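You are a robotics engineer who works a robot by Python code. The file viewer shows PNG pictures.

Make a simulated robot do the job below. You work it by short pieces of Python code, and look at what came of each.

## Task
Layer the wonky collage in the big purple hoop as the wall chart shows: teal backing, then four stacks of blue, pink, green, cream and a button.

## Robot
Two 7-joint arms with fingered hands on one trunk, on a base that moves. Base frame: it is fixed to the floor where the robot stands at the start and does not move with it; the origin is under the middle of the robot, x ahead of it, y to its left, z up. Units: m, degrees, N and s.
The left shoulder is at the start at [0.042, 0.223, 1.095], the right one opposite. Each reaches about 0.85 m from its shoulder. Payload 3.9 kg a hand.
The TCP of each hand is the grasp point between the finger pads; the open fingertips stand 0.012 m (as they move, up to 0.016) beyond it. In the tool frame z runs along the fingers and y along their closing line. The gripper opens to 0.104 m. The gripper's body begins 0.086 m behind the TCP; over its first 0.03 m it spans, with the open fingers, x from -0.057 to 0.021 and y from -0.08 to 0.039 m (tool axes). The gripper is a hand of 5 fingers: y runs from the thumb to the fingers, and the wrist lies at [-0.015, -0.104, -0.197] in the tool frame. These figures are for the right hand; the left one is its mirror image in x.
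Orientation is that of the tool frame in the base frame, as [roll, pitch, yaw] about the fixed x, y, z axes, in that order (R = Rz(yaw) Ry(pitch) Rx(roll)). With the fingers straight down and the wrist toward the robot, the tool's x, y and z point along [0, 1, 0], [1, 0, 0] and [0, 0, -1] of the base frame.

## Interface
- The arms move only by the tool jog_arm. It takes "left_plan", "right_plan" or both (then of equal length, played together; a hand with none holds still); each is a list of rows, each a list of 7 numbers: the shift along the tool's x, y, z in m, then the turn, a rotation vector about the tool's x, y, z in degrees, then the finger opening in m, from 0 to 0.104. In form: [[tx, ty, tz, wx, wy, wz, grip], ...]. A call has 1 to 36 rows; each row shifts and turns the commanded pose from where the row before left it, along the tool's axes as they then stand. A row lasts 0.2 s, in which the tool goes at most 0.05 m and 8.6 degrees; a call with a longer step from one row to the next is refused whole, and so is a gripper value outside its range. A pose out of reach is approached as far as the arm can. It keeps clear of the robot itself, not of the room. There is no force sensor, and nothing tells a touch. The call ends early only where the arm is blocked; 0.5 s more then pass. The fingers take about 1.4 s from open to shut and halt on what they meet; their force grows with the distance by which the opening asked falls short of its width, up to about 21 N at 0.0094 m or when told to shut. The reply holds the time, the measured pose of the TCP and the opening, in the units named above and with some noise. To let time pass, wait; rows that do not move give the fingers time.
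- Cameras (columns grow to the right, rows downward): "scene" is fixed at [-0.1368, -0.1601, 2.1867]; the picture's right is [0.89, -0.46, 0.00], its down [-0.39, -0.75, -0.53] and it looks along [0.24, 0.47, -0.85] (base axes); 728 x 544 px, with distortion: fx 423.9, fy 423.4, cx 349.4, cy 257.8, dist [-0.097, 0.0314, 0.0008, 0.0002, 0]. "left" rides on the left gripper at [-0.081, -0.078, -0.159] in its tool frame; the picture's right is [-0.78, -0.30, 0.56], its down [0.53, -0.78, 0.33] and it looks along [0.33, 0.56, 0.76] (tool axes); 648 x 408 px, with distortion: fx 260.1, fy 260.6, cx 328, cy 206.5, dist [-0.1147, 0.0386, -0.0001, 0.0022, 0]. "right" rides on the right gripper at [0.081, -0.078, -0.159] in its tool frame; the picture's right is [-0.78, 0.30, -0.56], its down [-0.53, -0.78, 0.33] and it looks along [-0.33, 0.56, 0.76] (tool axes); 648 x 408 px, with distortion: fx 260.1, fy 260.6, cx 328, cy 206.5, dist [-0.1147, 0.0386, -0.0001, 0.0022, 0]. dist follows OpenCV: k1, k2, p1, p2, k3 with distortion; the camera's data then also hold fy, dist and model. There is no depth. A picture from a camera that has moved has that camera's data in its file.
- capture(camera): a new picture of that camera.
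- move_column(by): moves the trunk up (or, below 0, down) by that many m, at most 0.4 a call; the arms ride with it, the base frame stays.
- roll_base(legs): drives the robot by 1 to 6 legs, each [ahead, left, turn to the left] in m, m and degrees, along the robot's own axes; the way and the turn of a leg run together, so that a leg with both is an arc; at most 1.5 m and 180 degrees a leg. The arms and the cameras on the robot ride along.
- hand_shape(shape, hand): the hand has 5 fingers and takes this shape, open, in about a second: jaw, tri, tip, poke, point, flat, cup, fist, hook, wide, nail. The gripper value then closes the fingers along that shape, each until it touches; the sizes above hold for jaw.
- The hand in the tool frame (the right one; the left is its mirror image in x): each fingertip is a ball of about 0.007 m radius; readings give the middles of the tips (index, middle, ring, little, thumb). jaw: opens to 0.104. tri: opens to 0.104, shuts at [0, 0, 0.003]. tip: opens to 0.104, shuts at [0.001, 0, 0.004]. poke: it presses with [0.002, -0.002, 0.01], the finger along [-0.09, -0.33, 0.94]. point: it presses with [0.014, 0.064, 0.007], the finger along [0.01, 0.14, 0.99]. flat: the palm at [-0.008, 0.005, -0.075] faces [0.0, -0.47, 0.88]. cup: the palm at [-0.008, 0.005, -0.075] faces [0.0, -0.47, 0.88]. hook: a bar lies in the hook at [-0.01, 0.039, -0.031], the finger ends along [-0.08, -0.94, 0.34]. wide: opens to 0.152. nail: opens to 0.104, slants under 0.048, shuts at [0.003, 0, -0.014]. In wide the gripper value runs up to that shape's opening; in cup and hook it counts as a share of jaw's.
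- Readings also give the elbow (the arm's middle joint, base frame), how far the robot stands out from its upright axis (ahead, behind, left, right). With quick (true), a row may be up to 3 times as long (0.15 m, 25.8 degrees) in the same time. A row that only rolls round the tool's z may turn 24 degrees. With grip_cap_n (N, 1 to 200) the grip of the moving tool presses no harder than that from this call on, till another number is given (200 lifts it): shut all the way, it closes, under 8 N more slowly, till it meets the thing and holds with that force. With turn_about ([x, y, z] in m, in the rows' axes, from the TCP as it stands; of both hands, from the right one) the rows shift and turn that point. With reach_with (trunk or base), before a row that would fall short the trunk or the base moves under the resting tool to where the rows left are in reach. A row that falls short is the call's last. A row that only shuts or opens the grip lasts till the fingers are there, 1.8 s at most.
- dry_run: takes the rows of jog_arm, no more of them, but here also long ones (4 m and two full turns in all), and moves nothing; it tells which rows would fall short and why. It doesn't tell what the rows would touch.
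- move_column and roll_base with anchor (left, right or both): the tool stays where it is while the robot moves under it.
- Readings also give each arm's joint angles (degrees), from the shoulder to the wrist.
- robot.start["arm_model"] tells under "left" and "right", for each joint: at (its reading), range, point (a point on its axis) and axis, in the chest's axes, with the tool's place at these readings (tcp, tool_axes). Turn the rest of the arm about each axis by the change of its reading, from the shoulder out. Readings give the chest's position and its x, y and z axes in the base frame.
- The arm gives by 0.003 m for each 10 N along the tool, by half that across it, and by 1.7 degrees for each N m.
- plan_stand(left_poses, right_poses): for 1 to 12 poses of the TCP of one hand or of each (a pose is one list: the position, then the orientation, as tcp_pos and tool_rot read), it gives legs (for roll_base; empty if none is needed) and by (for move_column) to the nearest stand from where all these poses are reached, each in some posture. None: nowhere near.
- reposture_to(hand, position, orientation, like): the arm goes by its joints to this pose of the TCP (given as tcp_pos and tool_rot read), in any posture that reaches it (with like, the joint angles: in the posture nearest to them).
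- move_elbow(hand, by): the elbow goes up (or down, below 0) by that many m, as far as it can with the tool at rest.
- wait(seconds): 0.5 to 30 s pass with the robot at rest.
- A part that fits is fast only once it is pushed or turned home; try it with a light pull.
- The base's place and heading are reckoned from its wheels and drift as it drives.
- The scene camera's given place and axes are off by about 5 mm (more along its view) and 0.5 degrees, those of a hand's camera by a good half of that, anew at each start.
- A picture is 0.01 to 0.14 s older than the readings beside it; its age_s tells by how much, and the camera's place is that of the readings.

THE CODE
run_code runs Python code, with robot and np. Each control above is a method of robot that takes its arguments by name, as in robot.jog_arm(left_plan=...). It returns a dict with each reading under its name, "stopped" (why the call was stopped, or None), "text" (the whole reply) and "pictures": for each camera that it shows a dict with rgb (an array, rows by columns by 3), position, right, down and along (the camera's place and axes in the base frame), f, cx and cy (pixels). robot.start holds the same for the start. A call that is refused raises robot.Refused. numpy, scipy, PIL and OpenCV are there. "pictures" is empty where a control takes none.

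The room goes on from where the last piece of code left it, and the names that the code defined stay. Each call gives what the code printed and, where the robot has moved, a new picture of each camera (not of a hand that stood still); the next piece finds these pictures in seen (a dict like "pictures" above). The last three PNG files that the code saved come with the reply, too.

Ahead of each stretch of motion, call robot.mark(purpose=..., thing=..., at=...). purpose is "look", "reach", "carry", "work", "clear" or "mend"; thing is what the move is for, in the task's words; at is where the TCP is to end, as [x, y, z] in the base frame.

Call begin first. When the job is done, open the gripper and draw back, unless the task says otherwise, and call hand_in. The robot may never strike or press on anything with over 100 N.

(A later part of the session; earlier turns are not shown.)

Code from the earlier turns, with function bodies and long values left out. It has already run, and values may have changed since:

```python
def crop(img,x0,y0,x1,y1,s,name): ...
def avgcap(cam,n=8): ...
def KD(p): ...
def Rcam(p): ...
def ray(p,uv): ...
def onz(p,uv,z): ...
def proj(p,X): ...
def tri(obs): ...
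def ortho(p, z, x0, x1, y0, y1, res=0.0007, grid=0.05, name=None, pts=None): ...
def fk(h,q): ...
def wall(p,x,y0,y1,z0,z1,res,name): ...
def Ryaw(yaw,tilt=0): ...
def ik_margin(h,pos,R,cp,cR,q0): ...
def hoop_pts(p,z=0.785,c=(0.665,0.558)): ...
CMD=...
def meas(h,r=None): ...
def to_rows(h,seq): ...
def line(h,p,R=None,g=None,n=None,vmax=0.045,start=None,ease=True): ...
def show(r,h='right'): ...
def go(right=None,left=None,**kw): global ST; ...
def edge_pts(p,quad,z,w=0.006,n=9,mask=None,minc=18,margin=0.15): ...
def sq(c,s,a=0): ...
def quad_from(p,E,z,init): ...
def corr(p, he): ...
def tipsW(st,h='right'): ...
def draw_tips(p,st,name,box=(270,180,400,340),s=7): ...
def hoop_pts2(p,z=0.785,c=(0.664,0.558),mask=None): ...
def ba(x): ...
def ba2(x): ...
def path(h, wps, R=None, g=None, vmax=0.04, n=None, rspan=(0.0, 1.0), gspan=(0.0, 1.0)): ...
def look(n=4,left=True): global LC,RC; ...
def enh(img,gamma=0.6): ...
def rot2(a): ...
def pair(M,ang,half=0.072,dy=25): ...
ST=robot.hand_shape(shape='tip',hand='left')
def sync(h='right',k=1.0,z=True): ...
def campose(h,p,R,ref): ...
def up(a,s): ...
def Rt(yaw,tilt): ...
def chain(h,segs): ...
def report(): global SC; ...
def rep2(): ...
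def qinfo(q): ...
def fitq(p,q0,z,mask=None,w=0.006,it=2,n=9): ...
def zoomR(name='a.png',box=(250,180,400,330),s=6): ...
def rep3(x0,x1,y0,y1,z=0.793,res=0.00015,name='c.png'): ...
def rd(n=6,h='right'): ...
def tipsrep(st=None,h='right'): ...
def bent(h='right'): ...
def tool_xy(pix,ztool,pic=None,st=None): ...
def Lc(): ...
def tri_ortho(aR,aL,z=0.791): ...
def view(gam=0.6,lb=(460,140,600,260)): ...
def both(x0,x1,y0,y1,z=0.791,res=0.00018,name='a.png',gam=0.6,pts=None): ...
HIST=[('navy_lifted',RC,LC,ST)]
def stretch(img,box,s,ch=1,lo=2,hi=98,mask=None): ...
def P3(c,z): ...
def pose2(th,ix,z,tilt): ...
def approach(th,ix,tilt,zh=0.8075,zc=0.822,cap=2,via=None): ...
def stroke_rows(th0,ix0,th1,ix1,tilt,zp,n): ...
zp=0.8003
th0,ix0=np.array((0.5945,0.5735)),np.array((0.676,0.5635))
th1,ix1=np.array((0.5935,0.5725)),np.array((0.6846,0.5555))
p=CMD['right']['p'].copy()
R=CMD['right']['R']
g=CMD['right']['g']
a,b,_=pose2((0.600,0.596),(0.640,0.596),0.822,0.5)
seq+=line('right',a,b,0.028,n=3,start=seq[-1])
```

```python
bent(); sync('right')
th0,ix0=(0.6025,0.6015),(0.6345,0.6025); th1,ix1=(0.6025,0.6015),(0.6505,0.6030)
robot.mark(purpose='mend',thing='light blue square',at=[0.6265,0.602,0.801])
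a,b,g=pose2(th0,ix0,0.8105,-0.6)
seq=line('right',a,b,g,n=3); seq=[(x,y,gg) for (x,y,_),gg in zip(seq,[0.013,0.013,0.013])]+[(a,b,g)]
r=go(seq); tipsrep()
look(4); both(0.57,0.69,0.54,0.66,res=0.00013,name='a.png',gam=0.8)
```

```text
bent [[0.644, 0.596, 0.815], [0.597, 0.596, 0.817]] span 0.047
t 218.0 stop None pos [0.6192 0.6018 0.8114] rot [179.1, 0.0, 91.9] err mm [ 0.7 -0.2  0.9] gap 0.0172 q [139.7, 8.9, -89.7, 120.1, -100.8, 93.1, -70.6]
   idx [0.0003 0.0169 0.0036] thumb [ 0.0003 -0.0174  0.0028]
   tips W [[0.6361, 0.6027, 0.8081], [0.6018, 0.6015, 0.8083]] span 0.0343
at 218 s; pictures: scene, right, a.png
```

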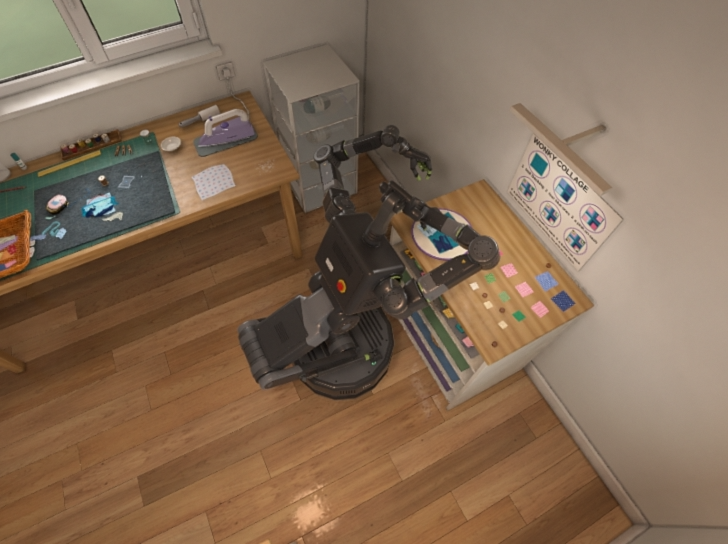

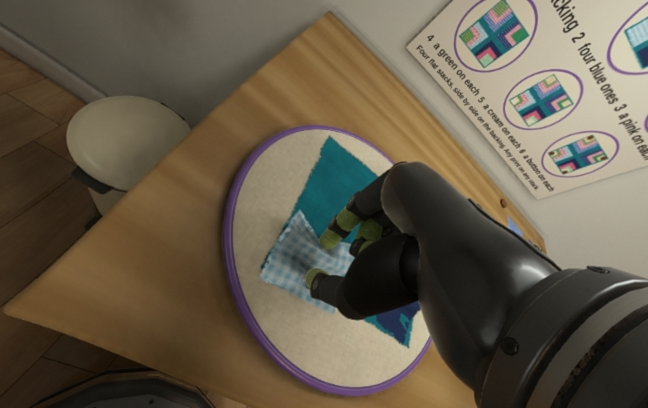

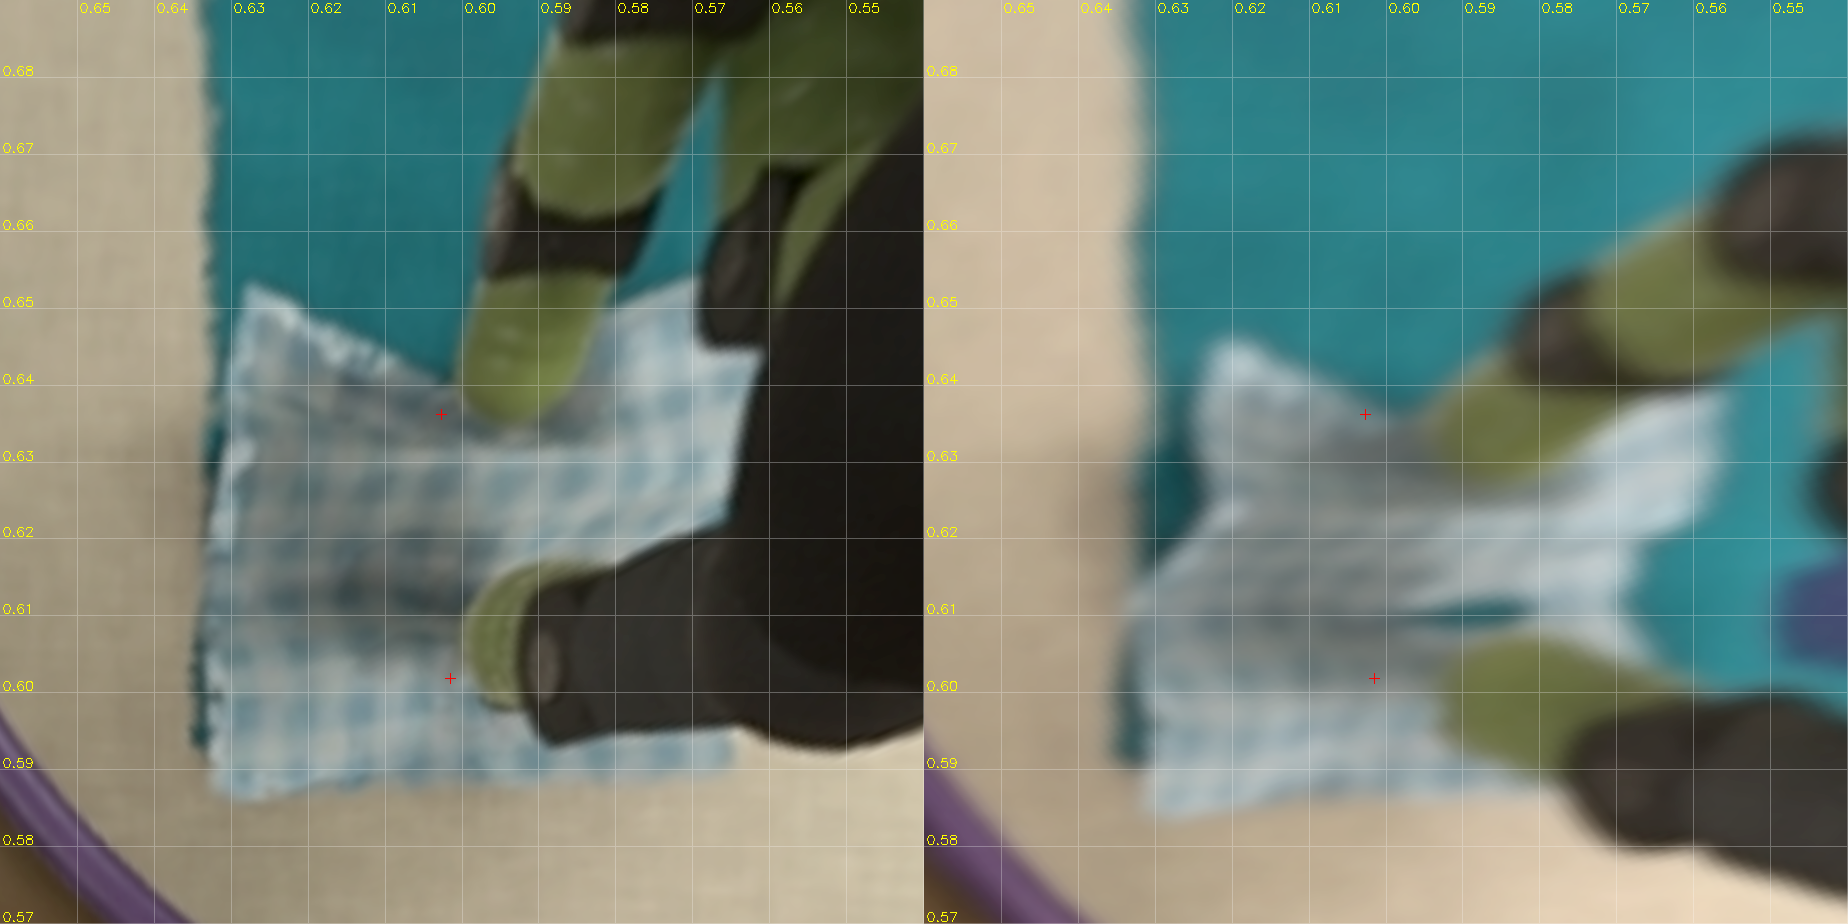

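```python
sync('right')
th0,ix0=(0.6008,0.6015),(0.6345,0.6022); th1,ix1=(0.6028,0.6015),(0.6505,0.6025)
seq=stroke_rows(th0,ix0,th1,ix1,-0.4,0.7997,4)
print([round(s[2],4) for s in seq])
p,R,g=seq[-1]
seq+=[(p+[0.001,0,0.006],R,g),(p+[0.001,0,0.016],R,g),(p+[0.001,0,0.024],R,g)]
r=go(seq); tipsrep()
look(8); HIST.append(('b2_pull',RC,LC,ST)); both(0.57,0.69,0.54,0.66,res=0.00013,name='a.png',gam=0.8)
both(0.54,0.80,0.43,0.69,res=0.00027,name='b.png')
```

```text
[0.0183, 0.0183, 0.0183, 0.0235, 0.027, 0.0305, 0.034]
t 220.5 stop None pos [0.626  0.6013 0.8258] rot [179.8, -0.3, 91.4] err mm [-1.6 -0.7  2.1] gap 0.0328 q [140.2, 9.5, -88.5, 117.8, -99.4, 93.3, -73.1]
   idx [0.0003 0.0242 0.0053] thumb [ 0.0004 -0.0237  0.0028]
   tips W [[0.6502, 0.6022, 0.8206], [0.6023, 0.6011, 0.8229]] span 0.048
at 221 s; pictures: scene, right, a.png, b.png
```

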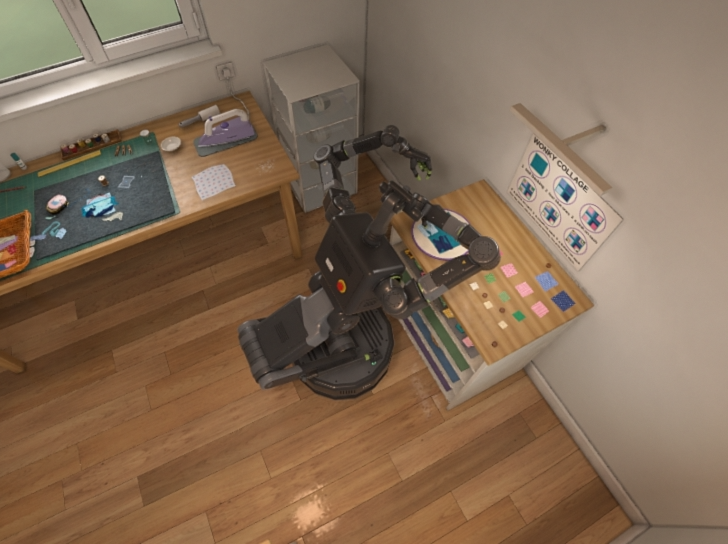

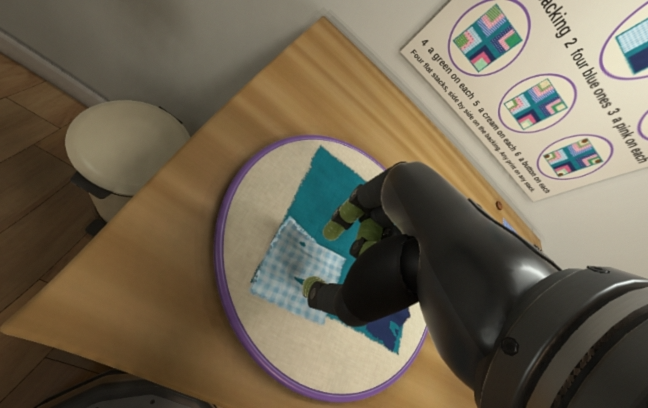

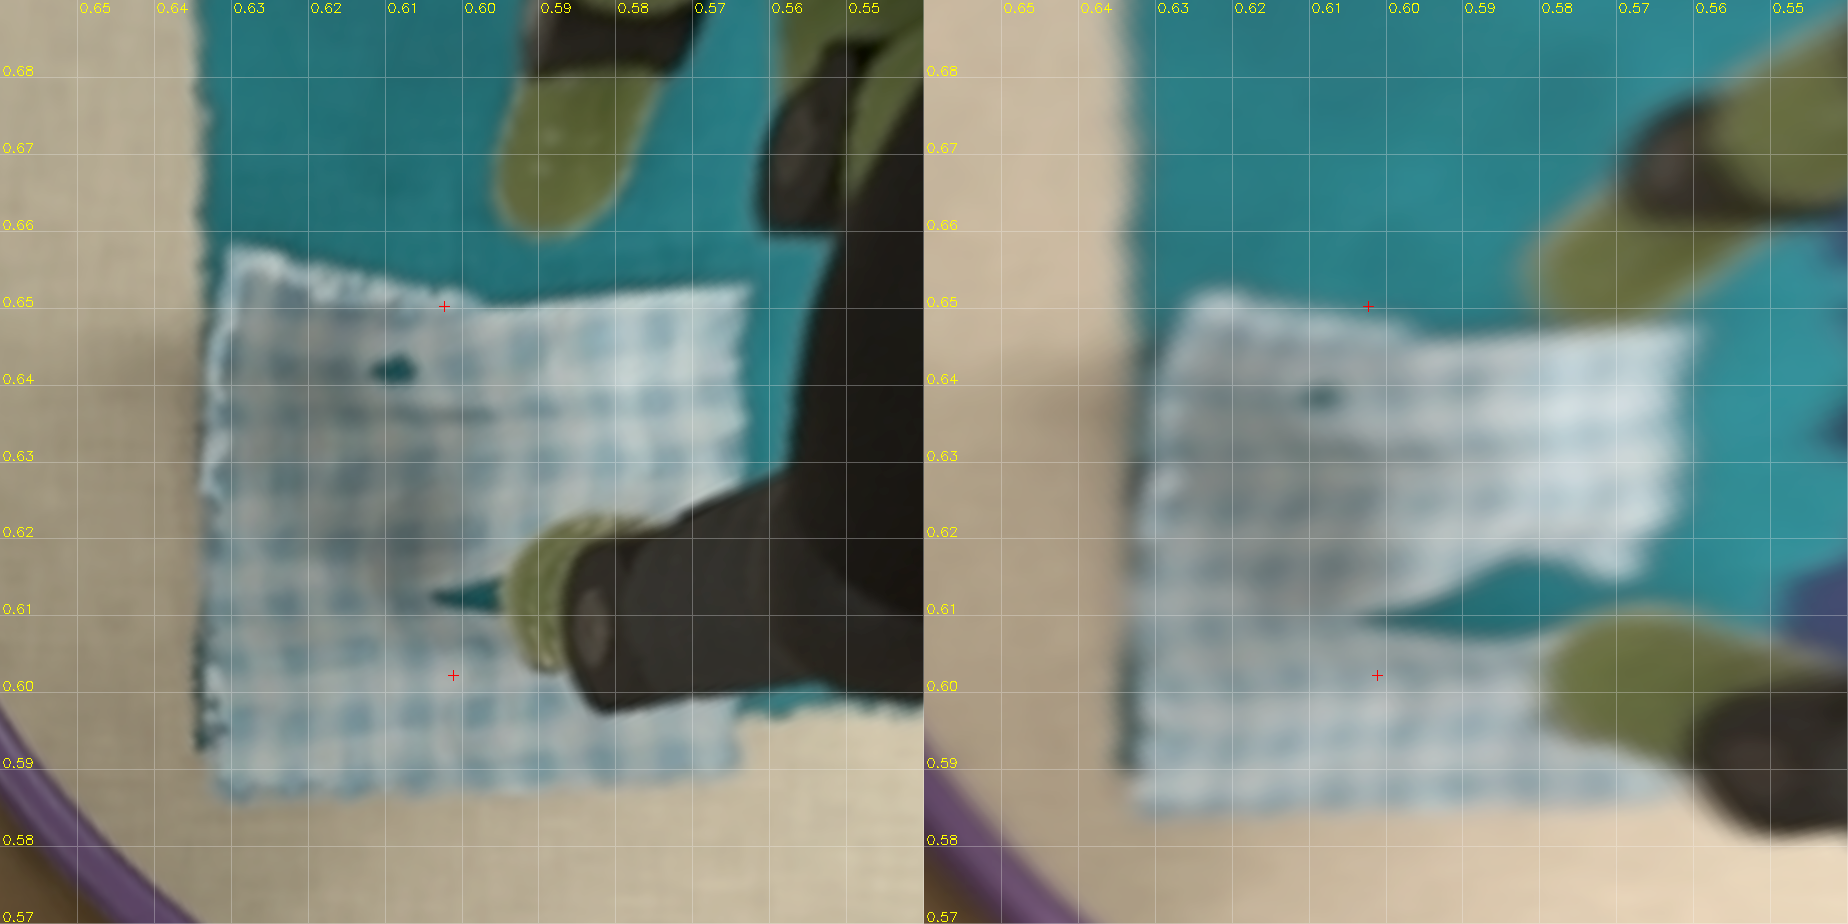

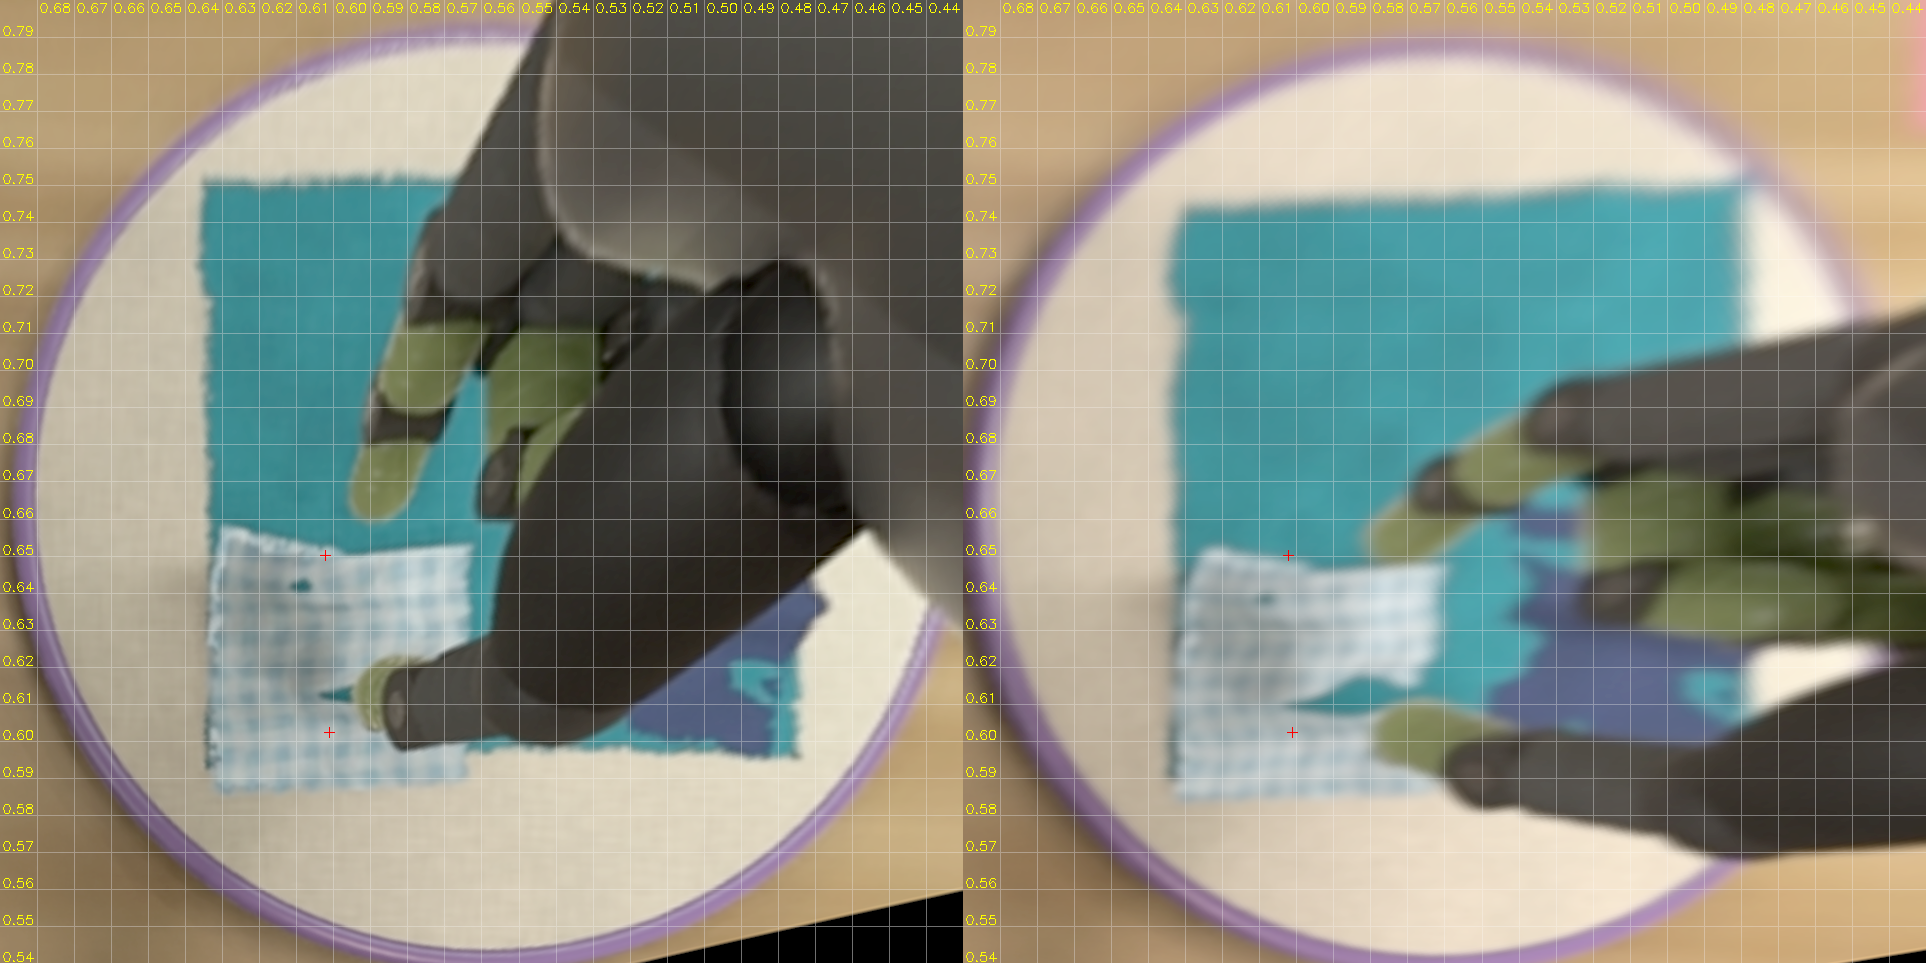

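```python
sync('right')
th0,ix0=(0.640,0.598),(0.708,0.5935); th1,ix1=(0.6425,0.597),(0.700,0.5945)
robot.mark(purpose='mend',thing='light blue square and teal backing',at=[0.671,0.596,0.801])
r=approach(th0,ix0,1.0,zh=0.8095,zc=0.82)
look(4); both(0.57,0.73,0.54,0.66,res=0.00017,name='a.png',gam=0.8)
```

```text
t 221.9 stop None pos [0.6736 0.5962 0.8099] rot [-179.1, 0.2, 86.4] err mm [-0.4  0.4  0.4] gap 0.0534 q [137.2, 9.9, -92.4, 110.4, -102.3, 92.1, -76.2]
   idx [0.     0.0342 0.0039] thumb [ 0.0001 -0.0349  0.003 ]
   tips W [[0.7077, 0.594, 0.8055], [0.6387, 0.5985, 0.8074]] span 0.0691
at 222 s; pictures: scene, right, a.png
```

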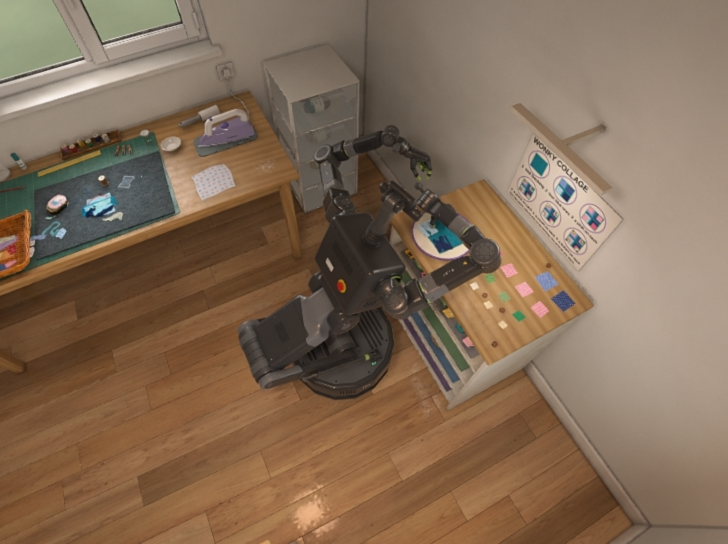

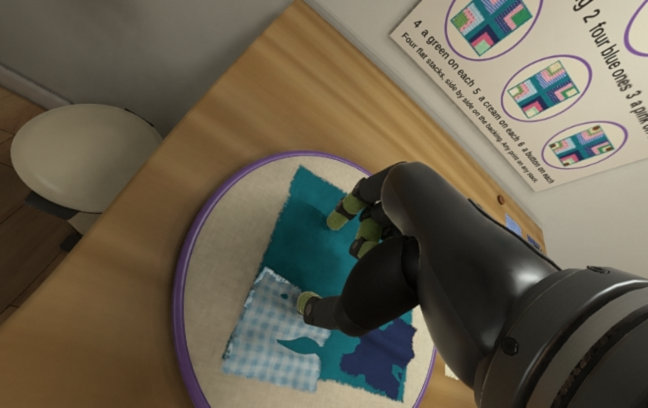

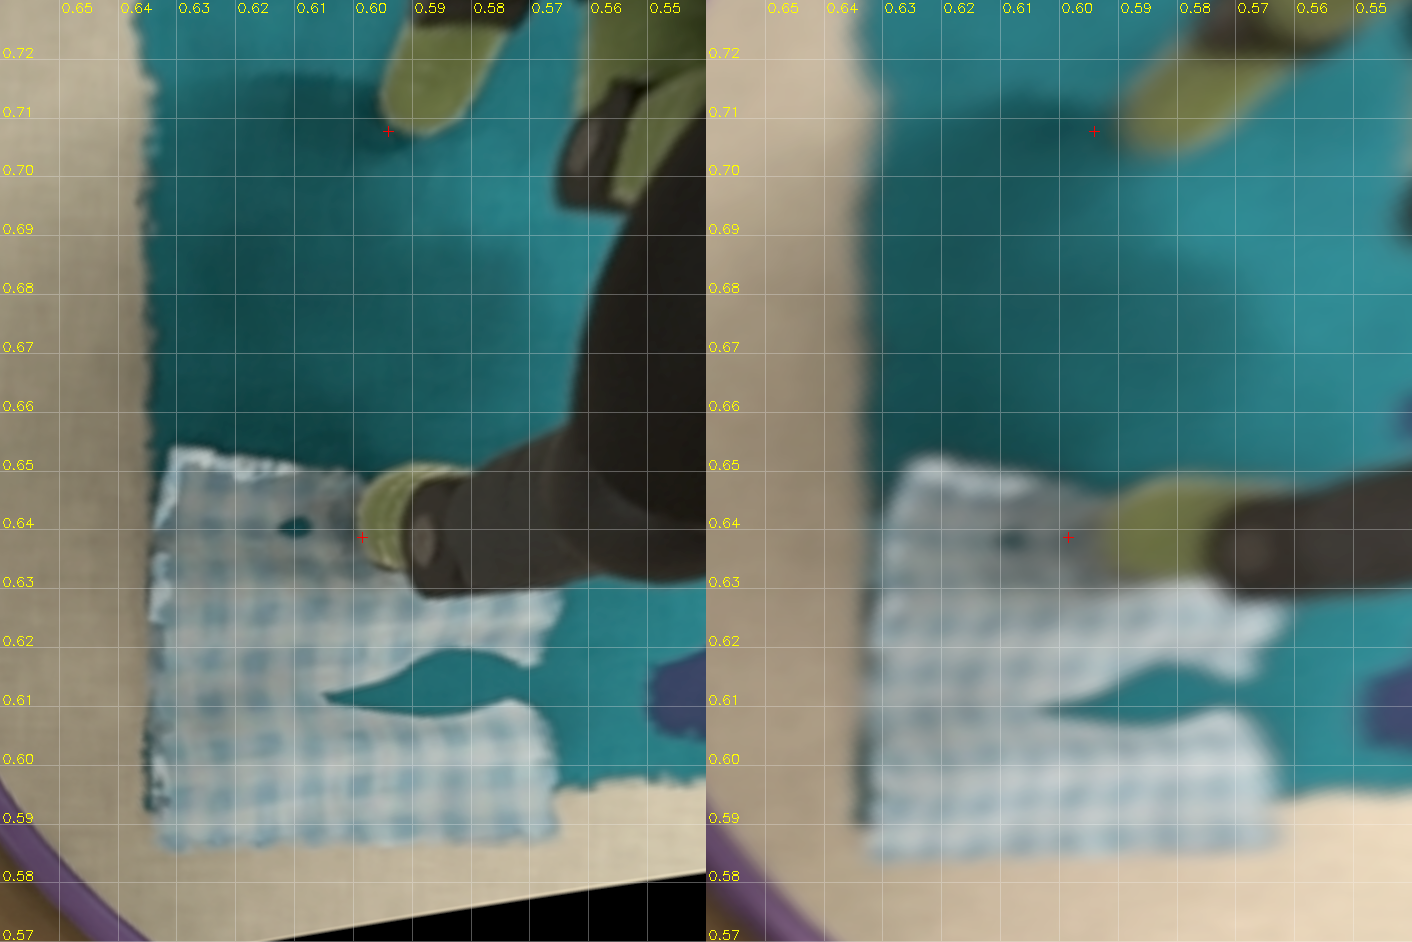

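```python
look(12); HIST.append(('b2_preshift',RC,LC,ST))
crop(enh(RC['rgb'],0.6),210,250,425,408,7,'a.png'); crop(enh(LC['rgb'],0.6),465,150,600,285,8,'b.png')
both(0.575,0.675,0.465,0.645,res=0.00019,name='c.png',gam=0.6)
```

```text
at 222 s; pictures: a.png, b.png, c.png
```

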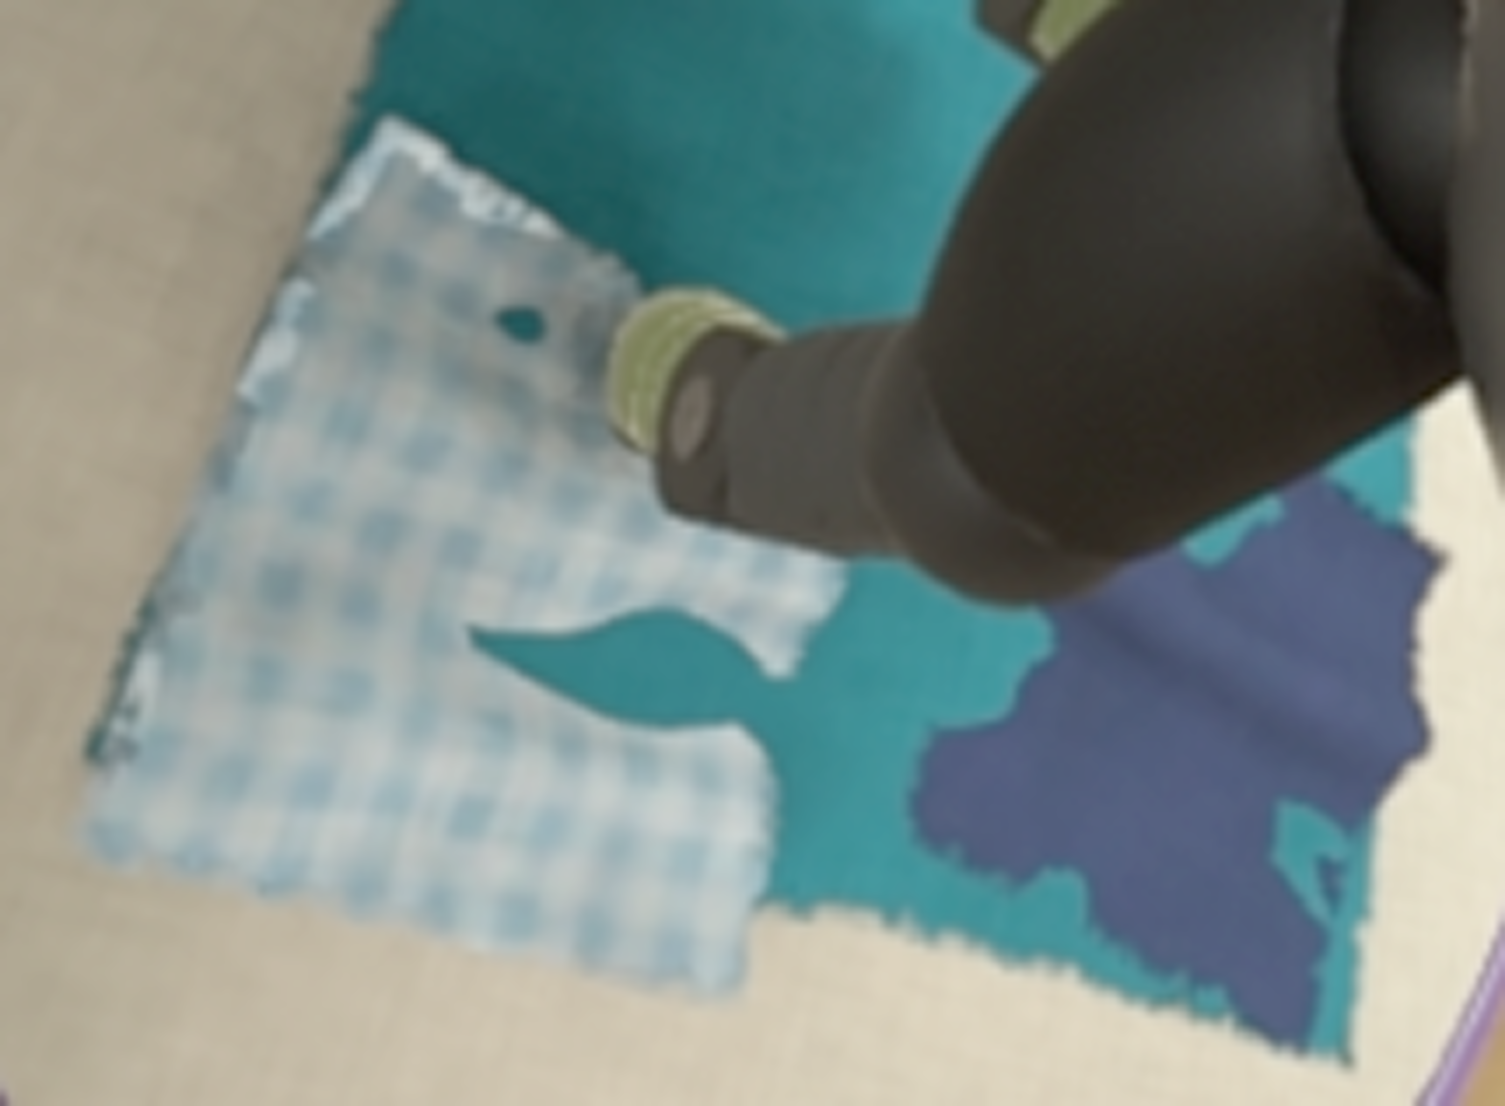

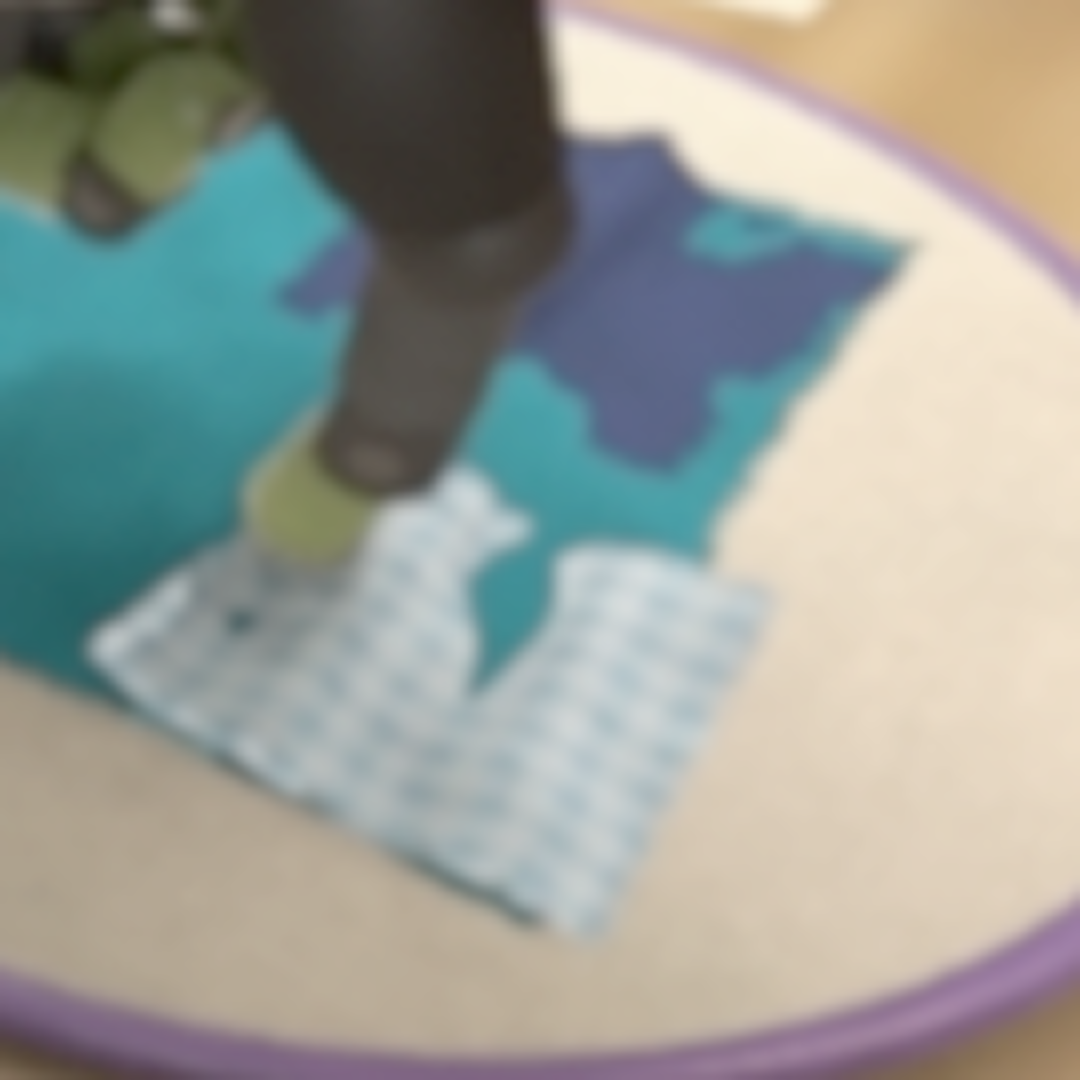

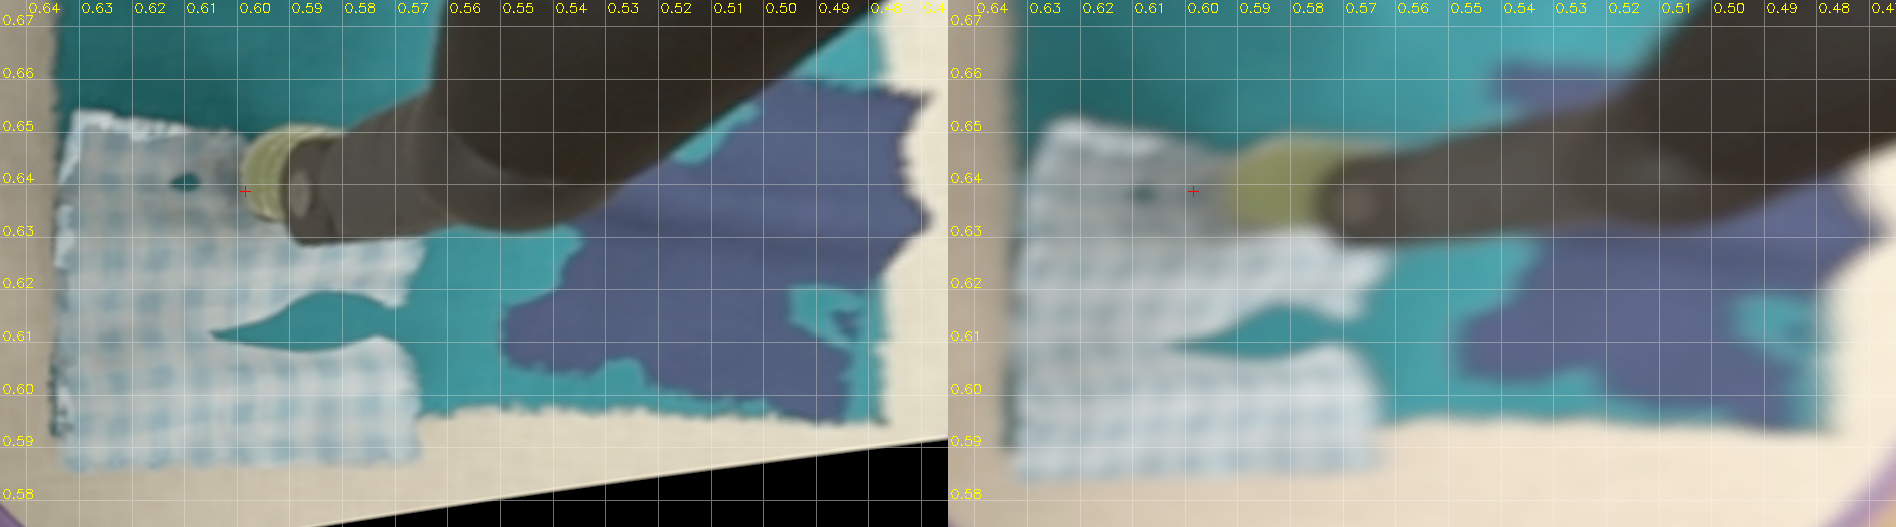

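```python
sync('right')
th0,ix0=np.array((0.6392,0.5983)),np.array((0.7072,0.594)); th1,ix1=np.array((0.6412,0.5985)),np.array((0.7007,0.5955))
zp=0.7998; tl=1.3
seq=stroke_rows(th0,ix0,th1,ix1,tl,zp,2)
g0=CMD['right']['g']; seq[-2]=(seq[-2][0],seq[-2][1],g0-0.004); seq[-1]=(seq[-1][0],seq[-1][1],g0-0.008)
print([round(s[2],4) for s in seq])
r=go(seq); tipsrep()
look(2); bent(); look(6); both(0.54,0.80,0.43,0.69,res=0.00027,name='b.png')
```

```text
[0.0544, 0.0544, 0.0544, 0.0504, 0.0464]
t 223.3 stop None pos [0.6722 0.5966 0.8025] rot [-179.1, 0.0, 86.6] err mm [ 1.3 -0.4  2.7] gap 0.0505 q [136.3, 9.7, -93.7, 110.9, -103.2, 91.0, -75.4]
   idx [-0.0006  0.0341  0.0036] thumb [ 0.0001 -0.0315  0.0029]
   tips W [[0.7061, 0.594, 0.7984], [0.6407, 0.5986, 0.8001]] span 0.0656
   bent [[0.705, 0.594, 0.793], [0.641, 0.598, 0.796]] span 0.0642
at 223 s; pictures: scene, right, b.png
```

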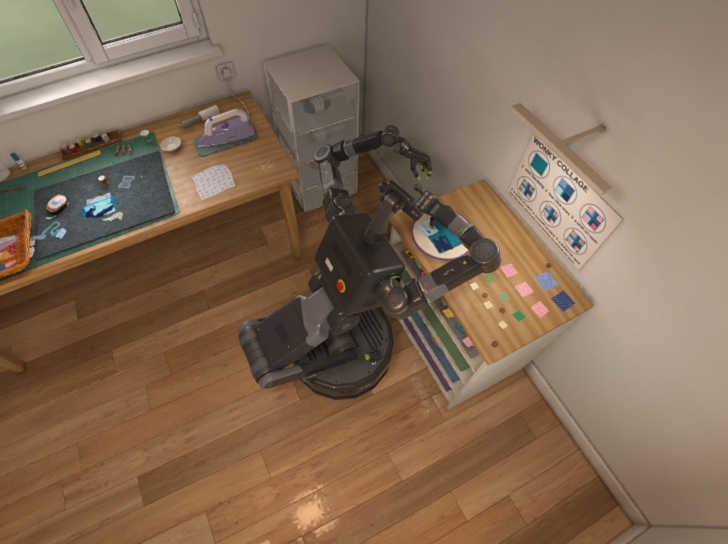

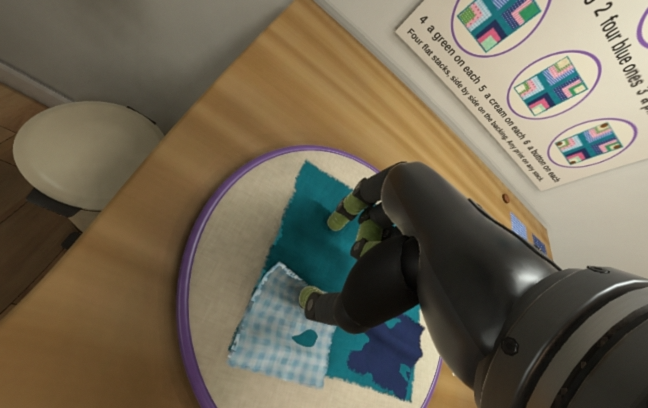

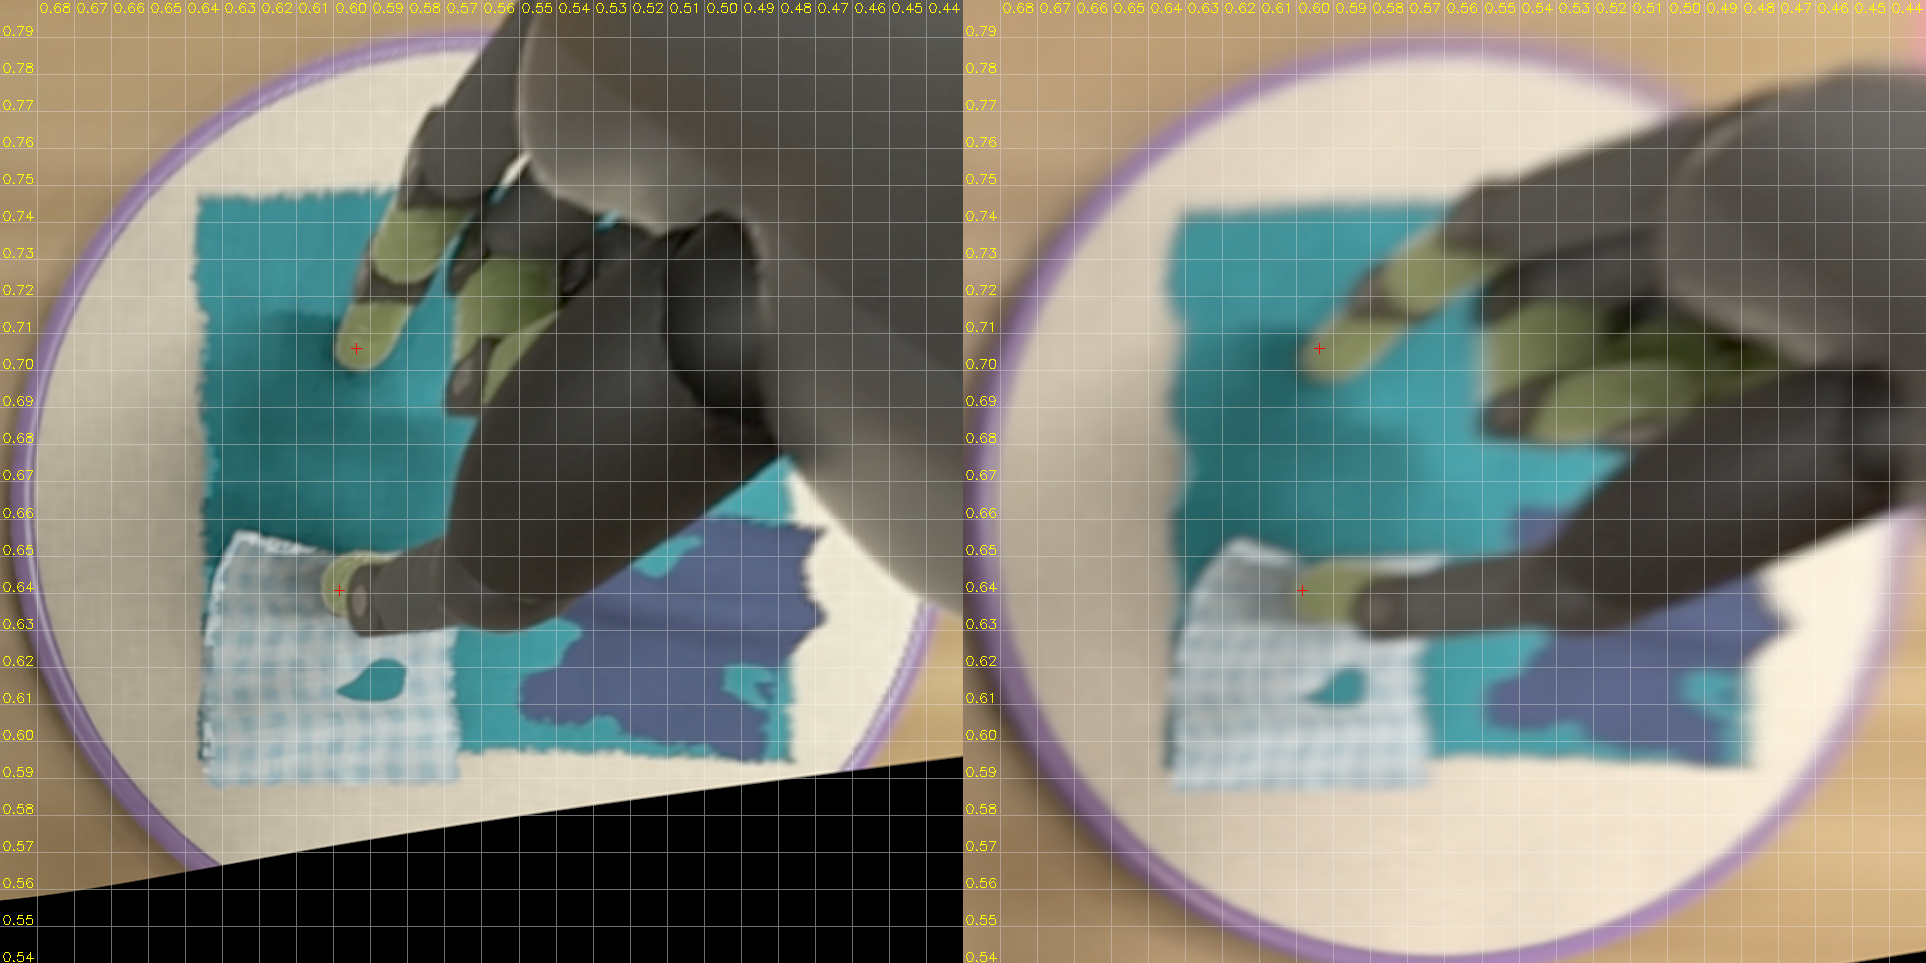

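```python
p=CMD['right']['p'].copy(); R=CMD['right']['R']
robot.mark(purpose='mend',thing='light blue square and teal backing',at=[0.62,0.563,0.801])
th0,ix0=np.array((0.6030,0.5578)),np.array((0.6440,0.5705))
a,b,g=pose2(th0,ix0,0.809,-1.2)
seq=[(p+[0,0,0.007],R,0.053),(p+[0,0,0.016],R,0.053)]
keep=dict(CMD['right']); CMD['right']=dict(p=seq[-1][0],R=R,g=0.053)
s2=path('right',[a+[0.006,0.004,0.011],a],R=b,g=g,n=5,rspan=(0,0.8)); CMD['right']=keep
s2=[(x,y,gg) for (x,y,_),gg in zip(s2,[0.04,g-0.006,g-0.006,g,g])]
r=go(seq+s2); tipsrep()
look(6); both(0.575,0.675,0.50,0.645,res=0.00016,name='a.png',gam=0.7)
```

```text
t 225.2 stop None pos [0.6243 0.5643 0.8067] rot [178.8, 0.0, 107.0] err mm [ 0.8  0.2 -2.3] gap 0.0336 q [136.1, 21.4, -89.8, 127.8, -105.9, 84.0, -87.4]
   idx [0.0011 0.022  0.0026] thumb [ 0.0018 -0.0224  0.0038]
   tips W [[0.6451, 0.5718, 0.8046], [0.6024, 0.5595, 0.8024]] span 0.0444
at 225 s; pictures: scene, right, a.png
```

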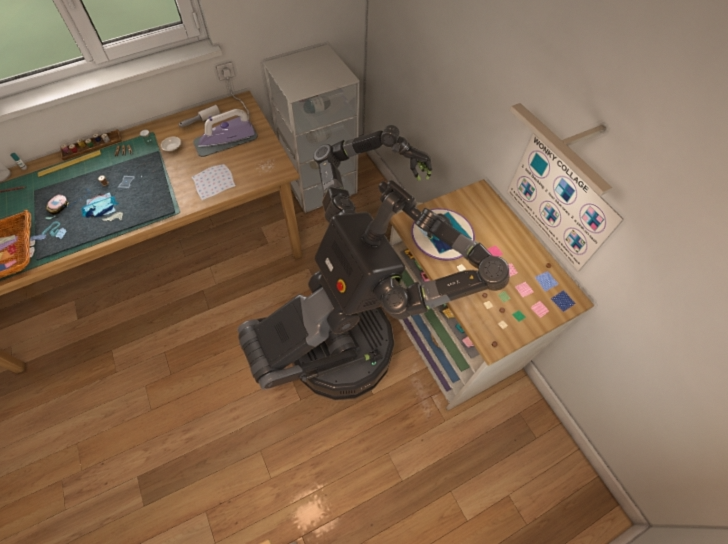

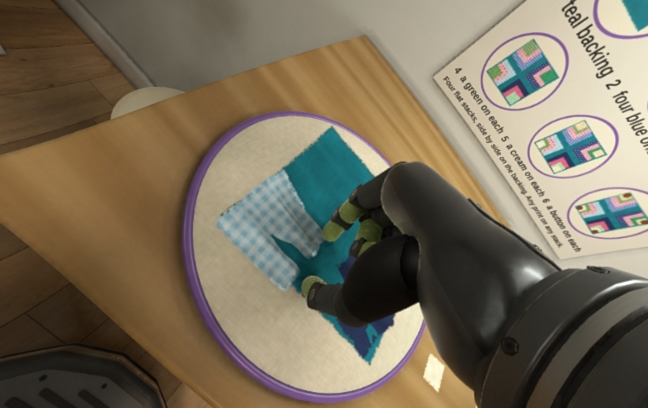

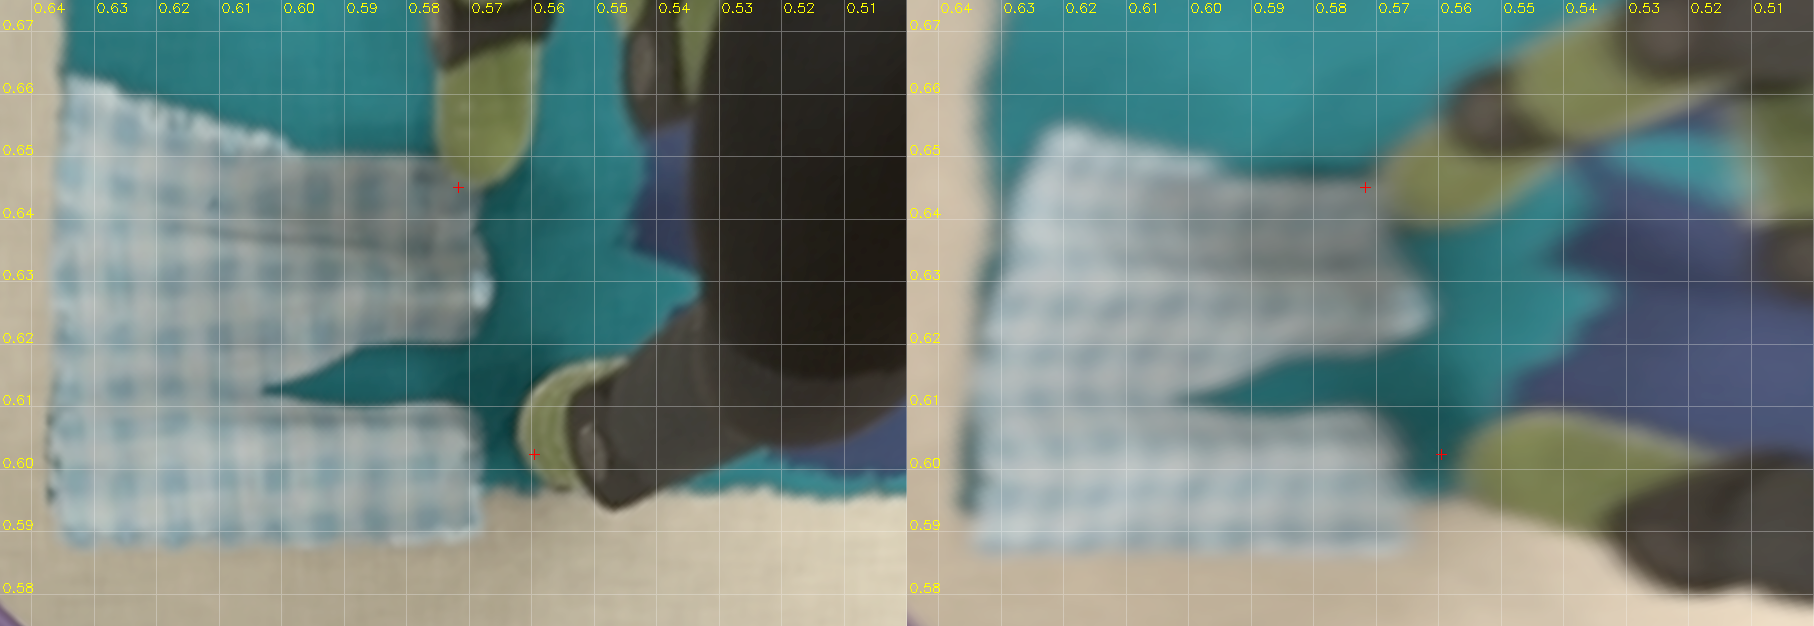

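```python
F=bent(); sync('right')
span=np.linalg.norm(F[0]-F[1])
th0=np.array((0.6025,0.5588)); d=np.array((0.0425,0.0135)); d/=np.linalg.norm(d)
ix0=th0+d*0.044; th1=th0-d*0.0075; ix1=ix0
seq=stroke_rows(th0,ix0,th1,ix1,-0.7,0.7998,2)
seq[-2]=(seq[-2][0],seq[-2][1],0.0345); seq[-1]=(seq[-1][0],seq[-1][1],0.0385)
print([round(s[2],4) for s in seq])
p,R,g=seq[-1]
seq+=[(p,R,g),(p+[0,0,0.006],R,g),(p+[0.004,-0.002,0.018],R,g),(p+[0.015,-0.008,0.032],R,g)]
r=go(seq); tipsrep()
look(8); HIST.append(('b2_shifted',RC,LC,ST)); both(0.54,0.80,0.43,0.69,res=0.00027,name='b.png')
```

```text
bent [[0.645, 0.571, 0.804], [0.602, 0.558, 0.804]] span 0.0449
[0.0292, 0.0292, 0.0292, 0.0345, 0.0385]
t 227.6 stop None pos [0.6349 0.5553 0.8329] rot [179.3, -0.3, 107.5] err mm [ 0.  -1.   1.1] gap 0.0391 q [137.5, 24.2, -87.1, 125.4, -101.8, 83.9, -93.1]
   idx [-0.0004  0.0268  0.0039] thumb [-0.0002 -0.0282  0.0024]
   tips W [[0.6606, 0.563, 0.8293], [0.6081, 0.5467, 0.8302]] span 0.055
at 228 s; pictures: scene, right, b.png
```

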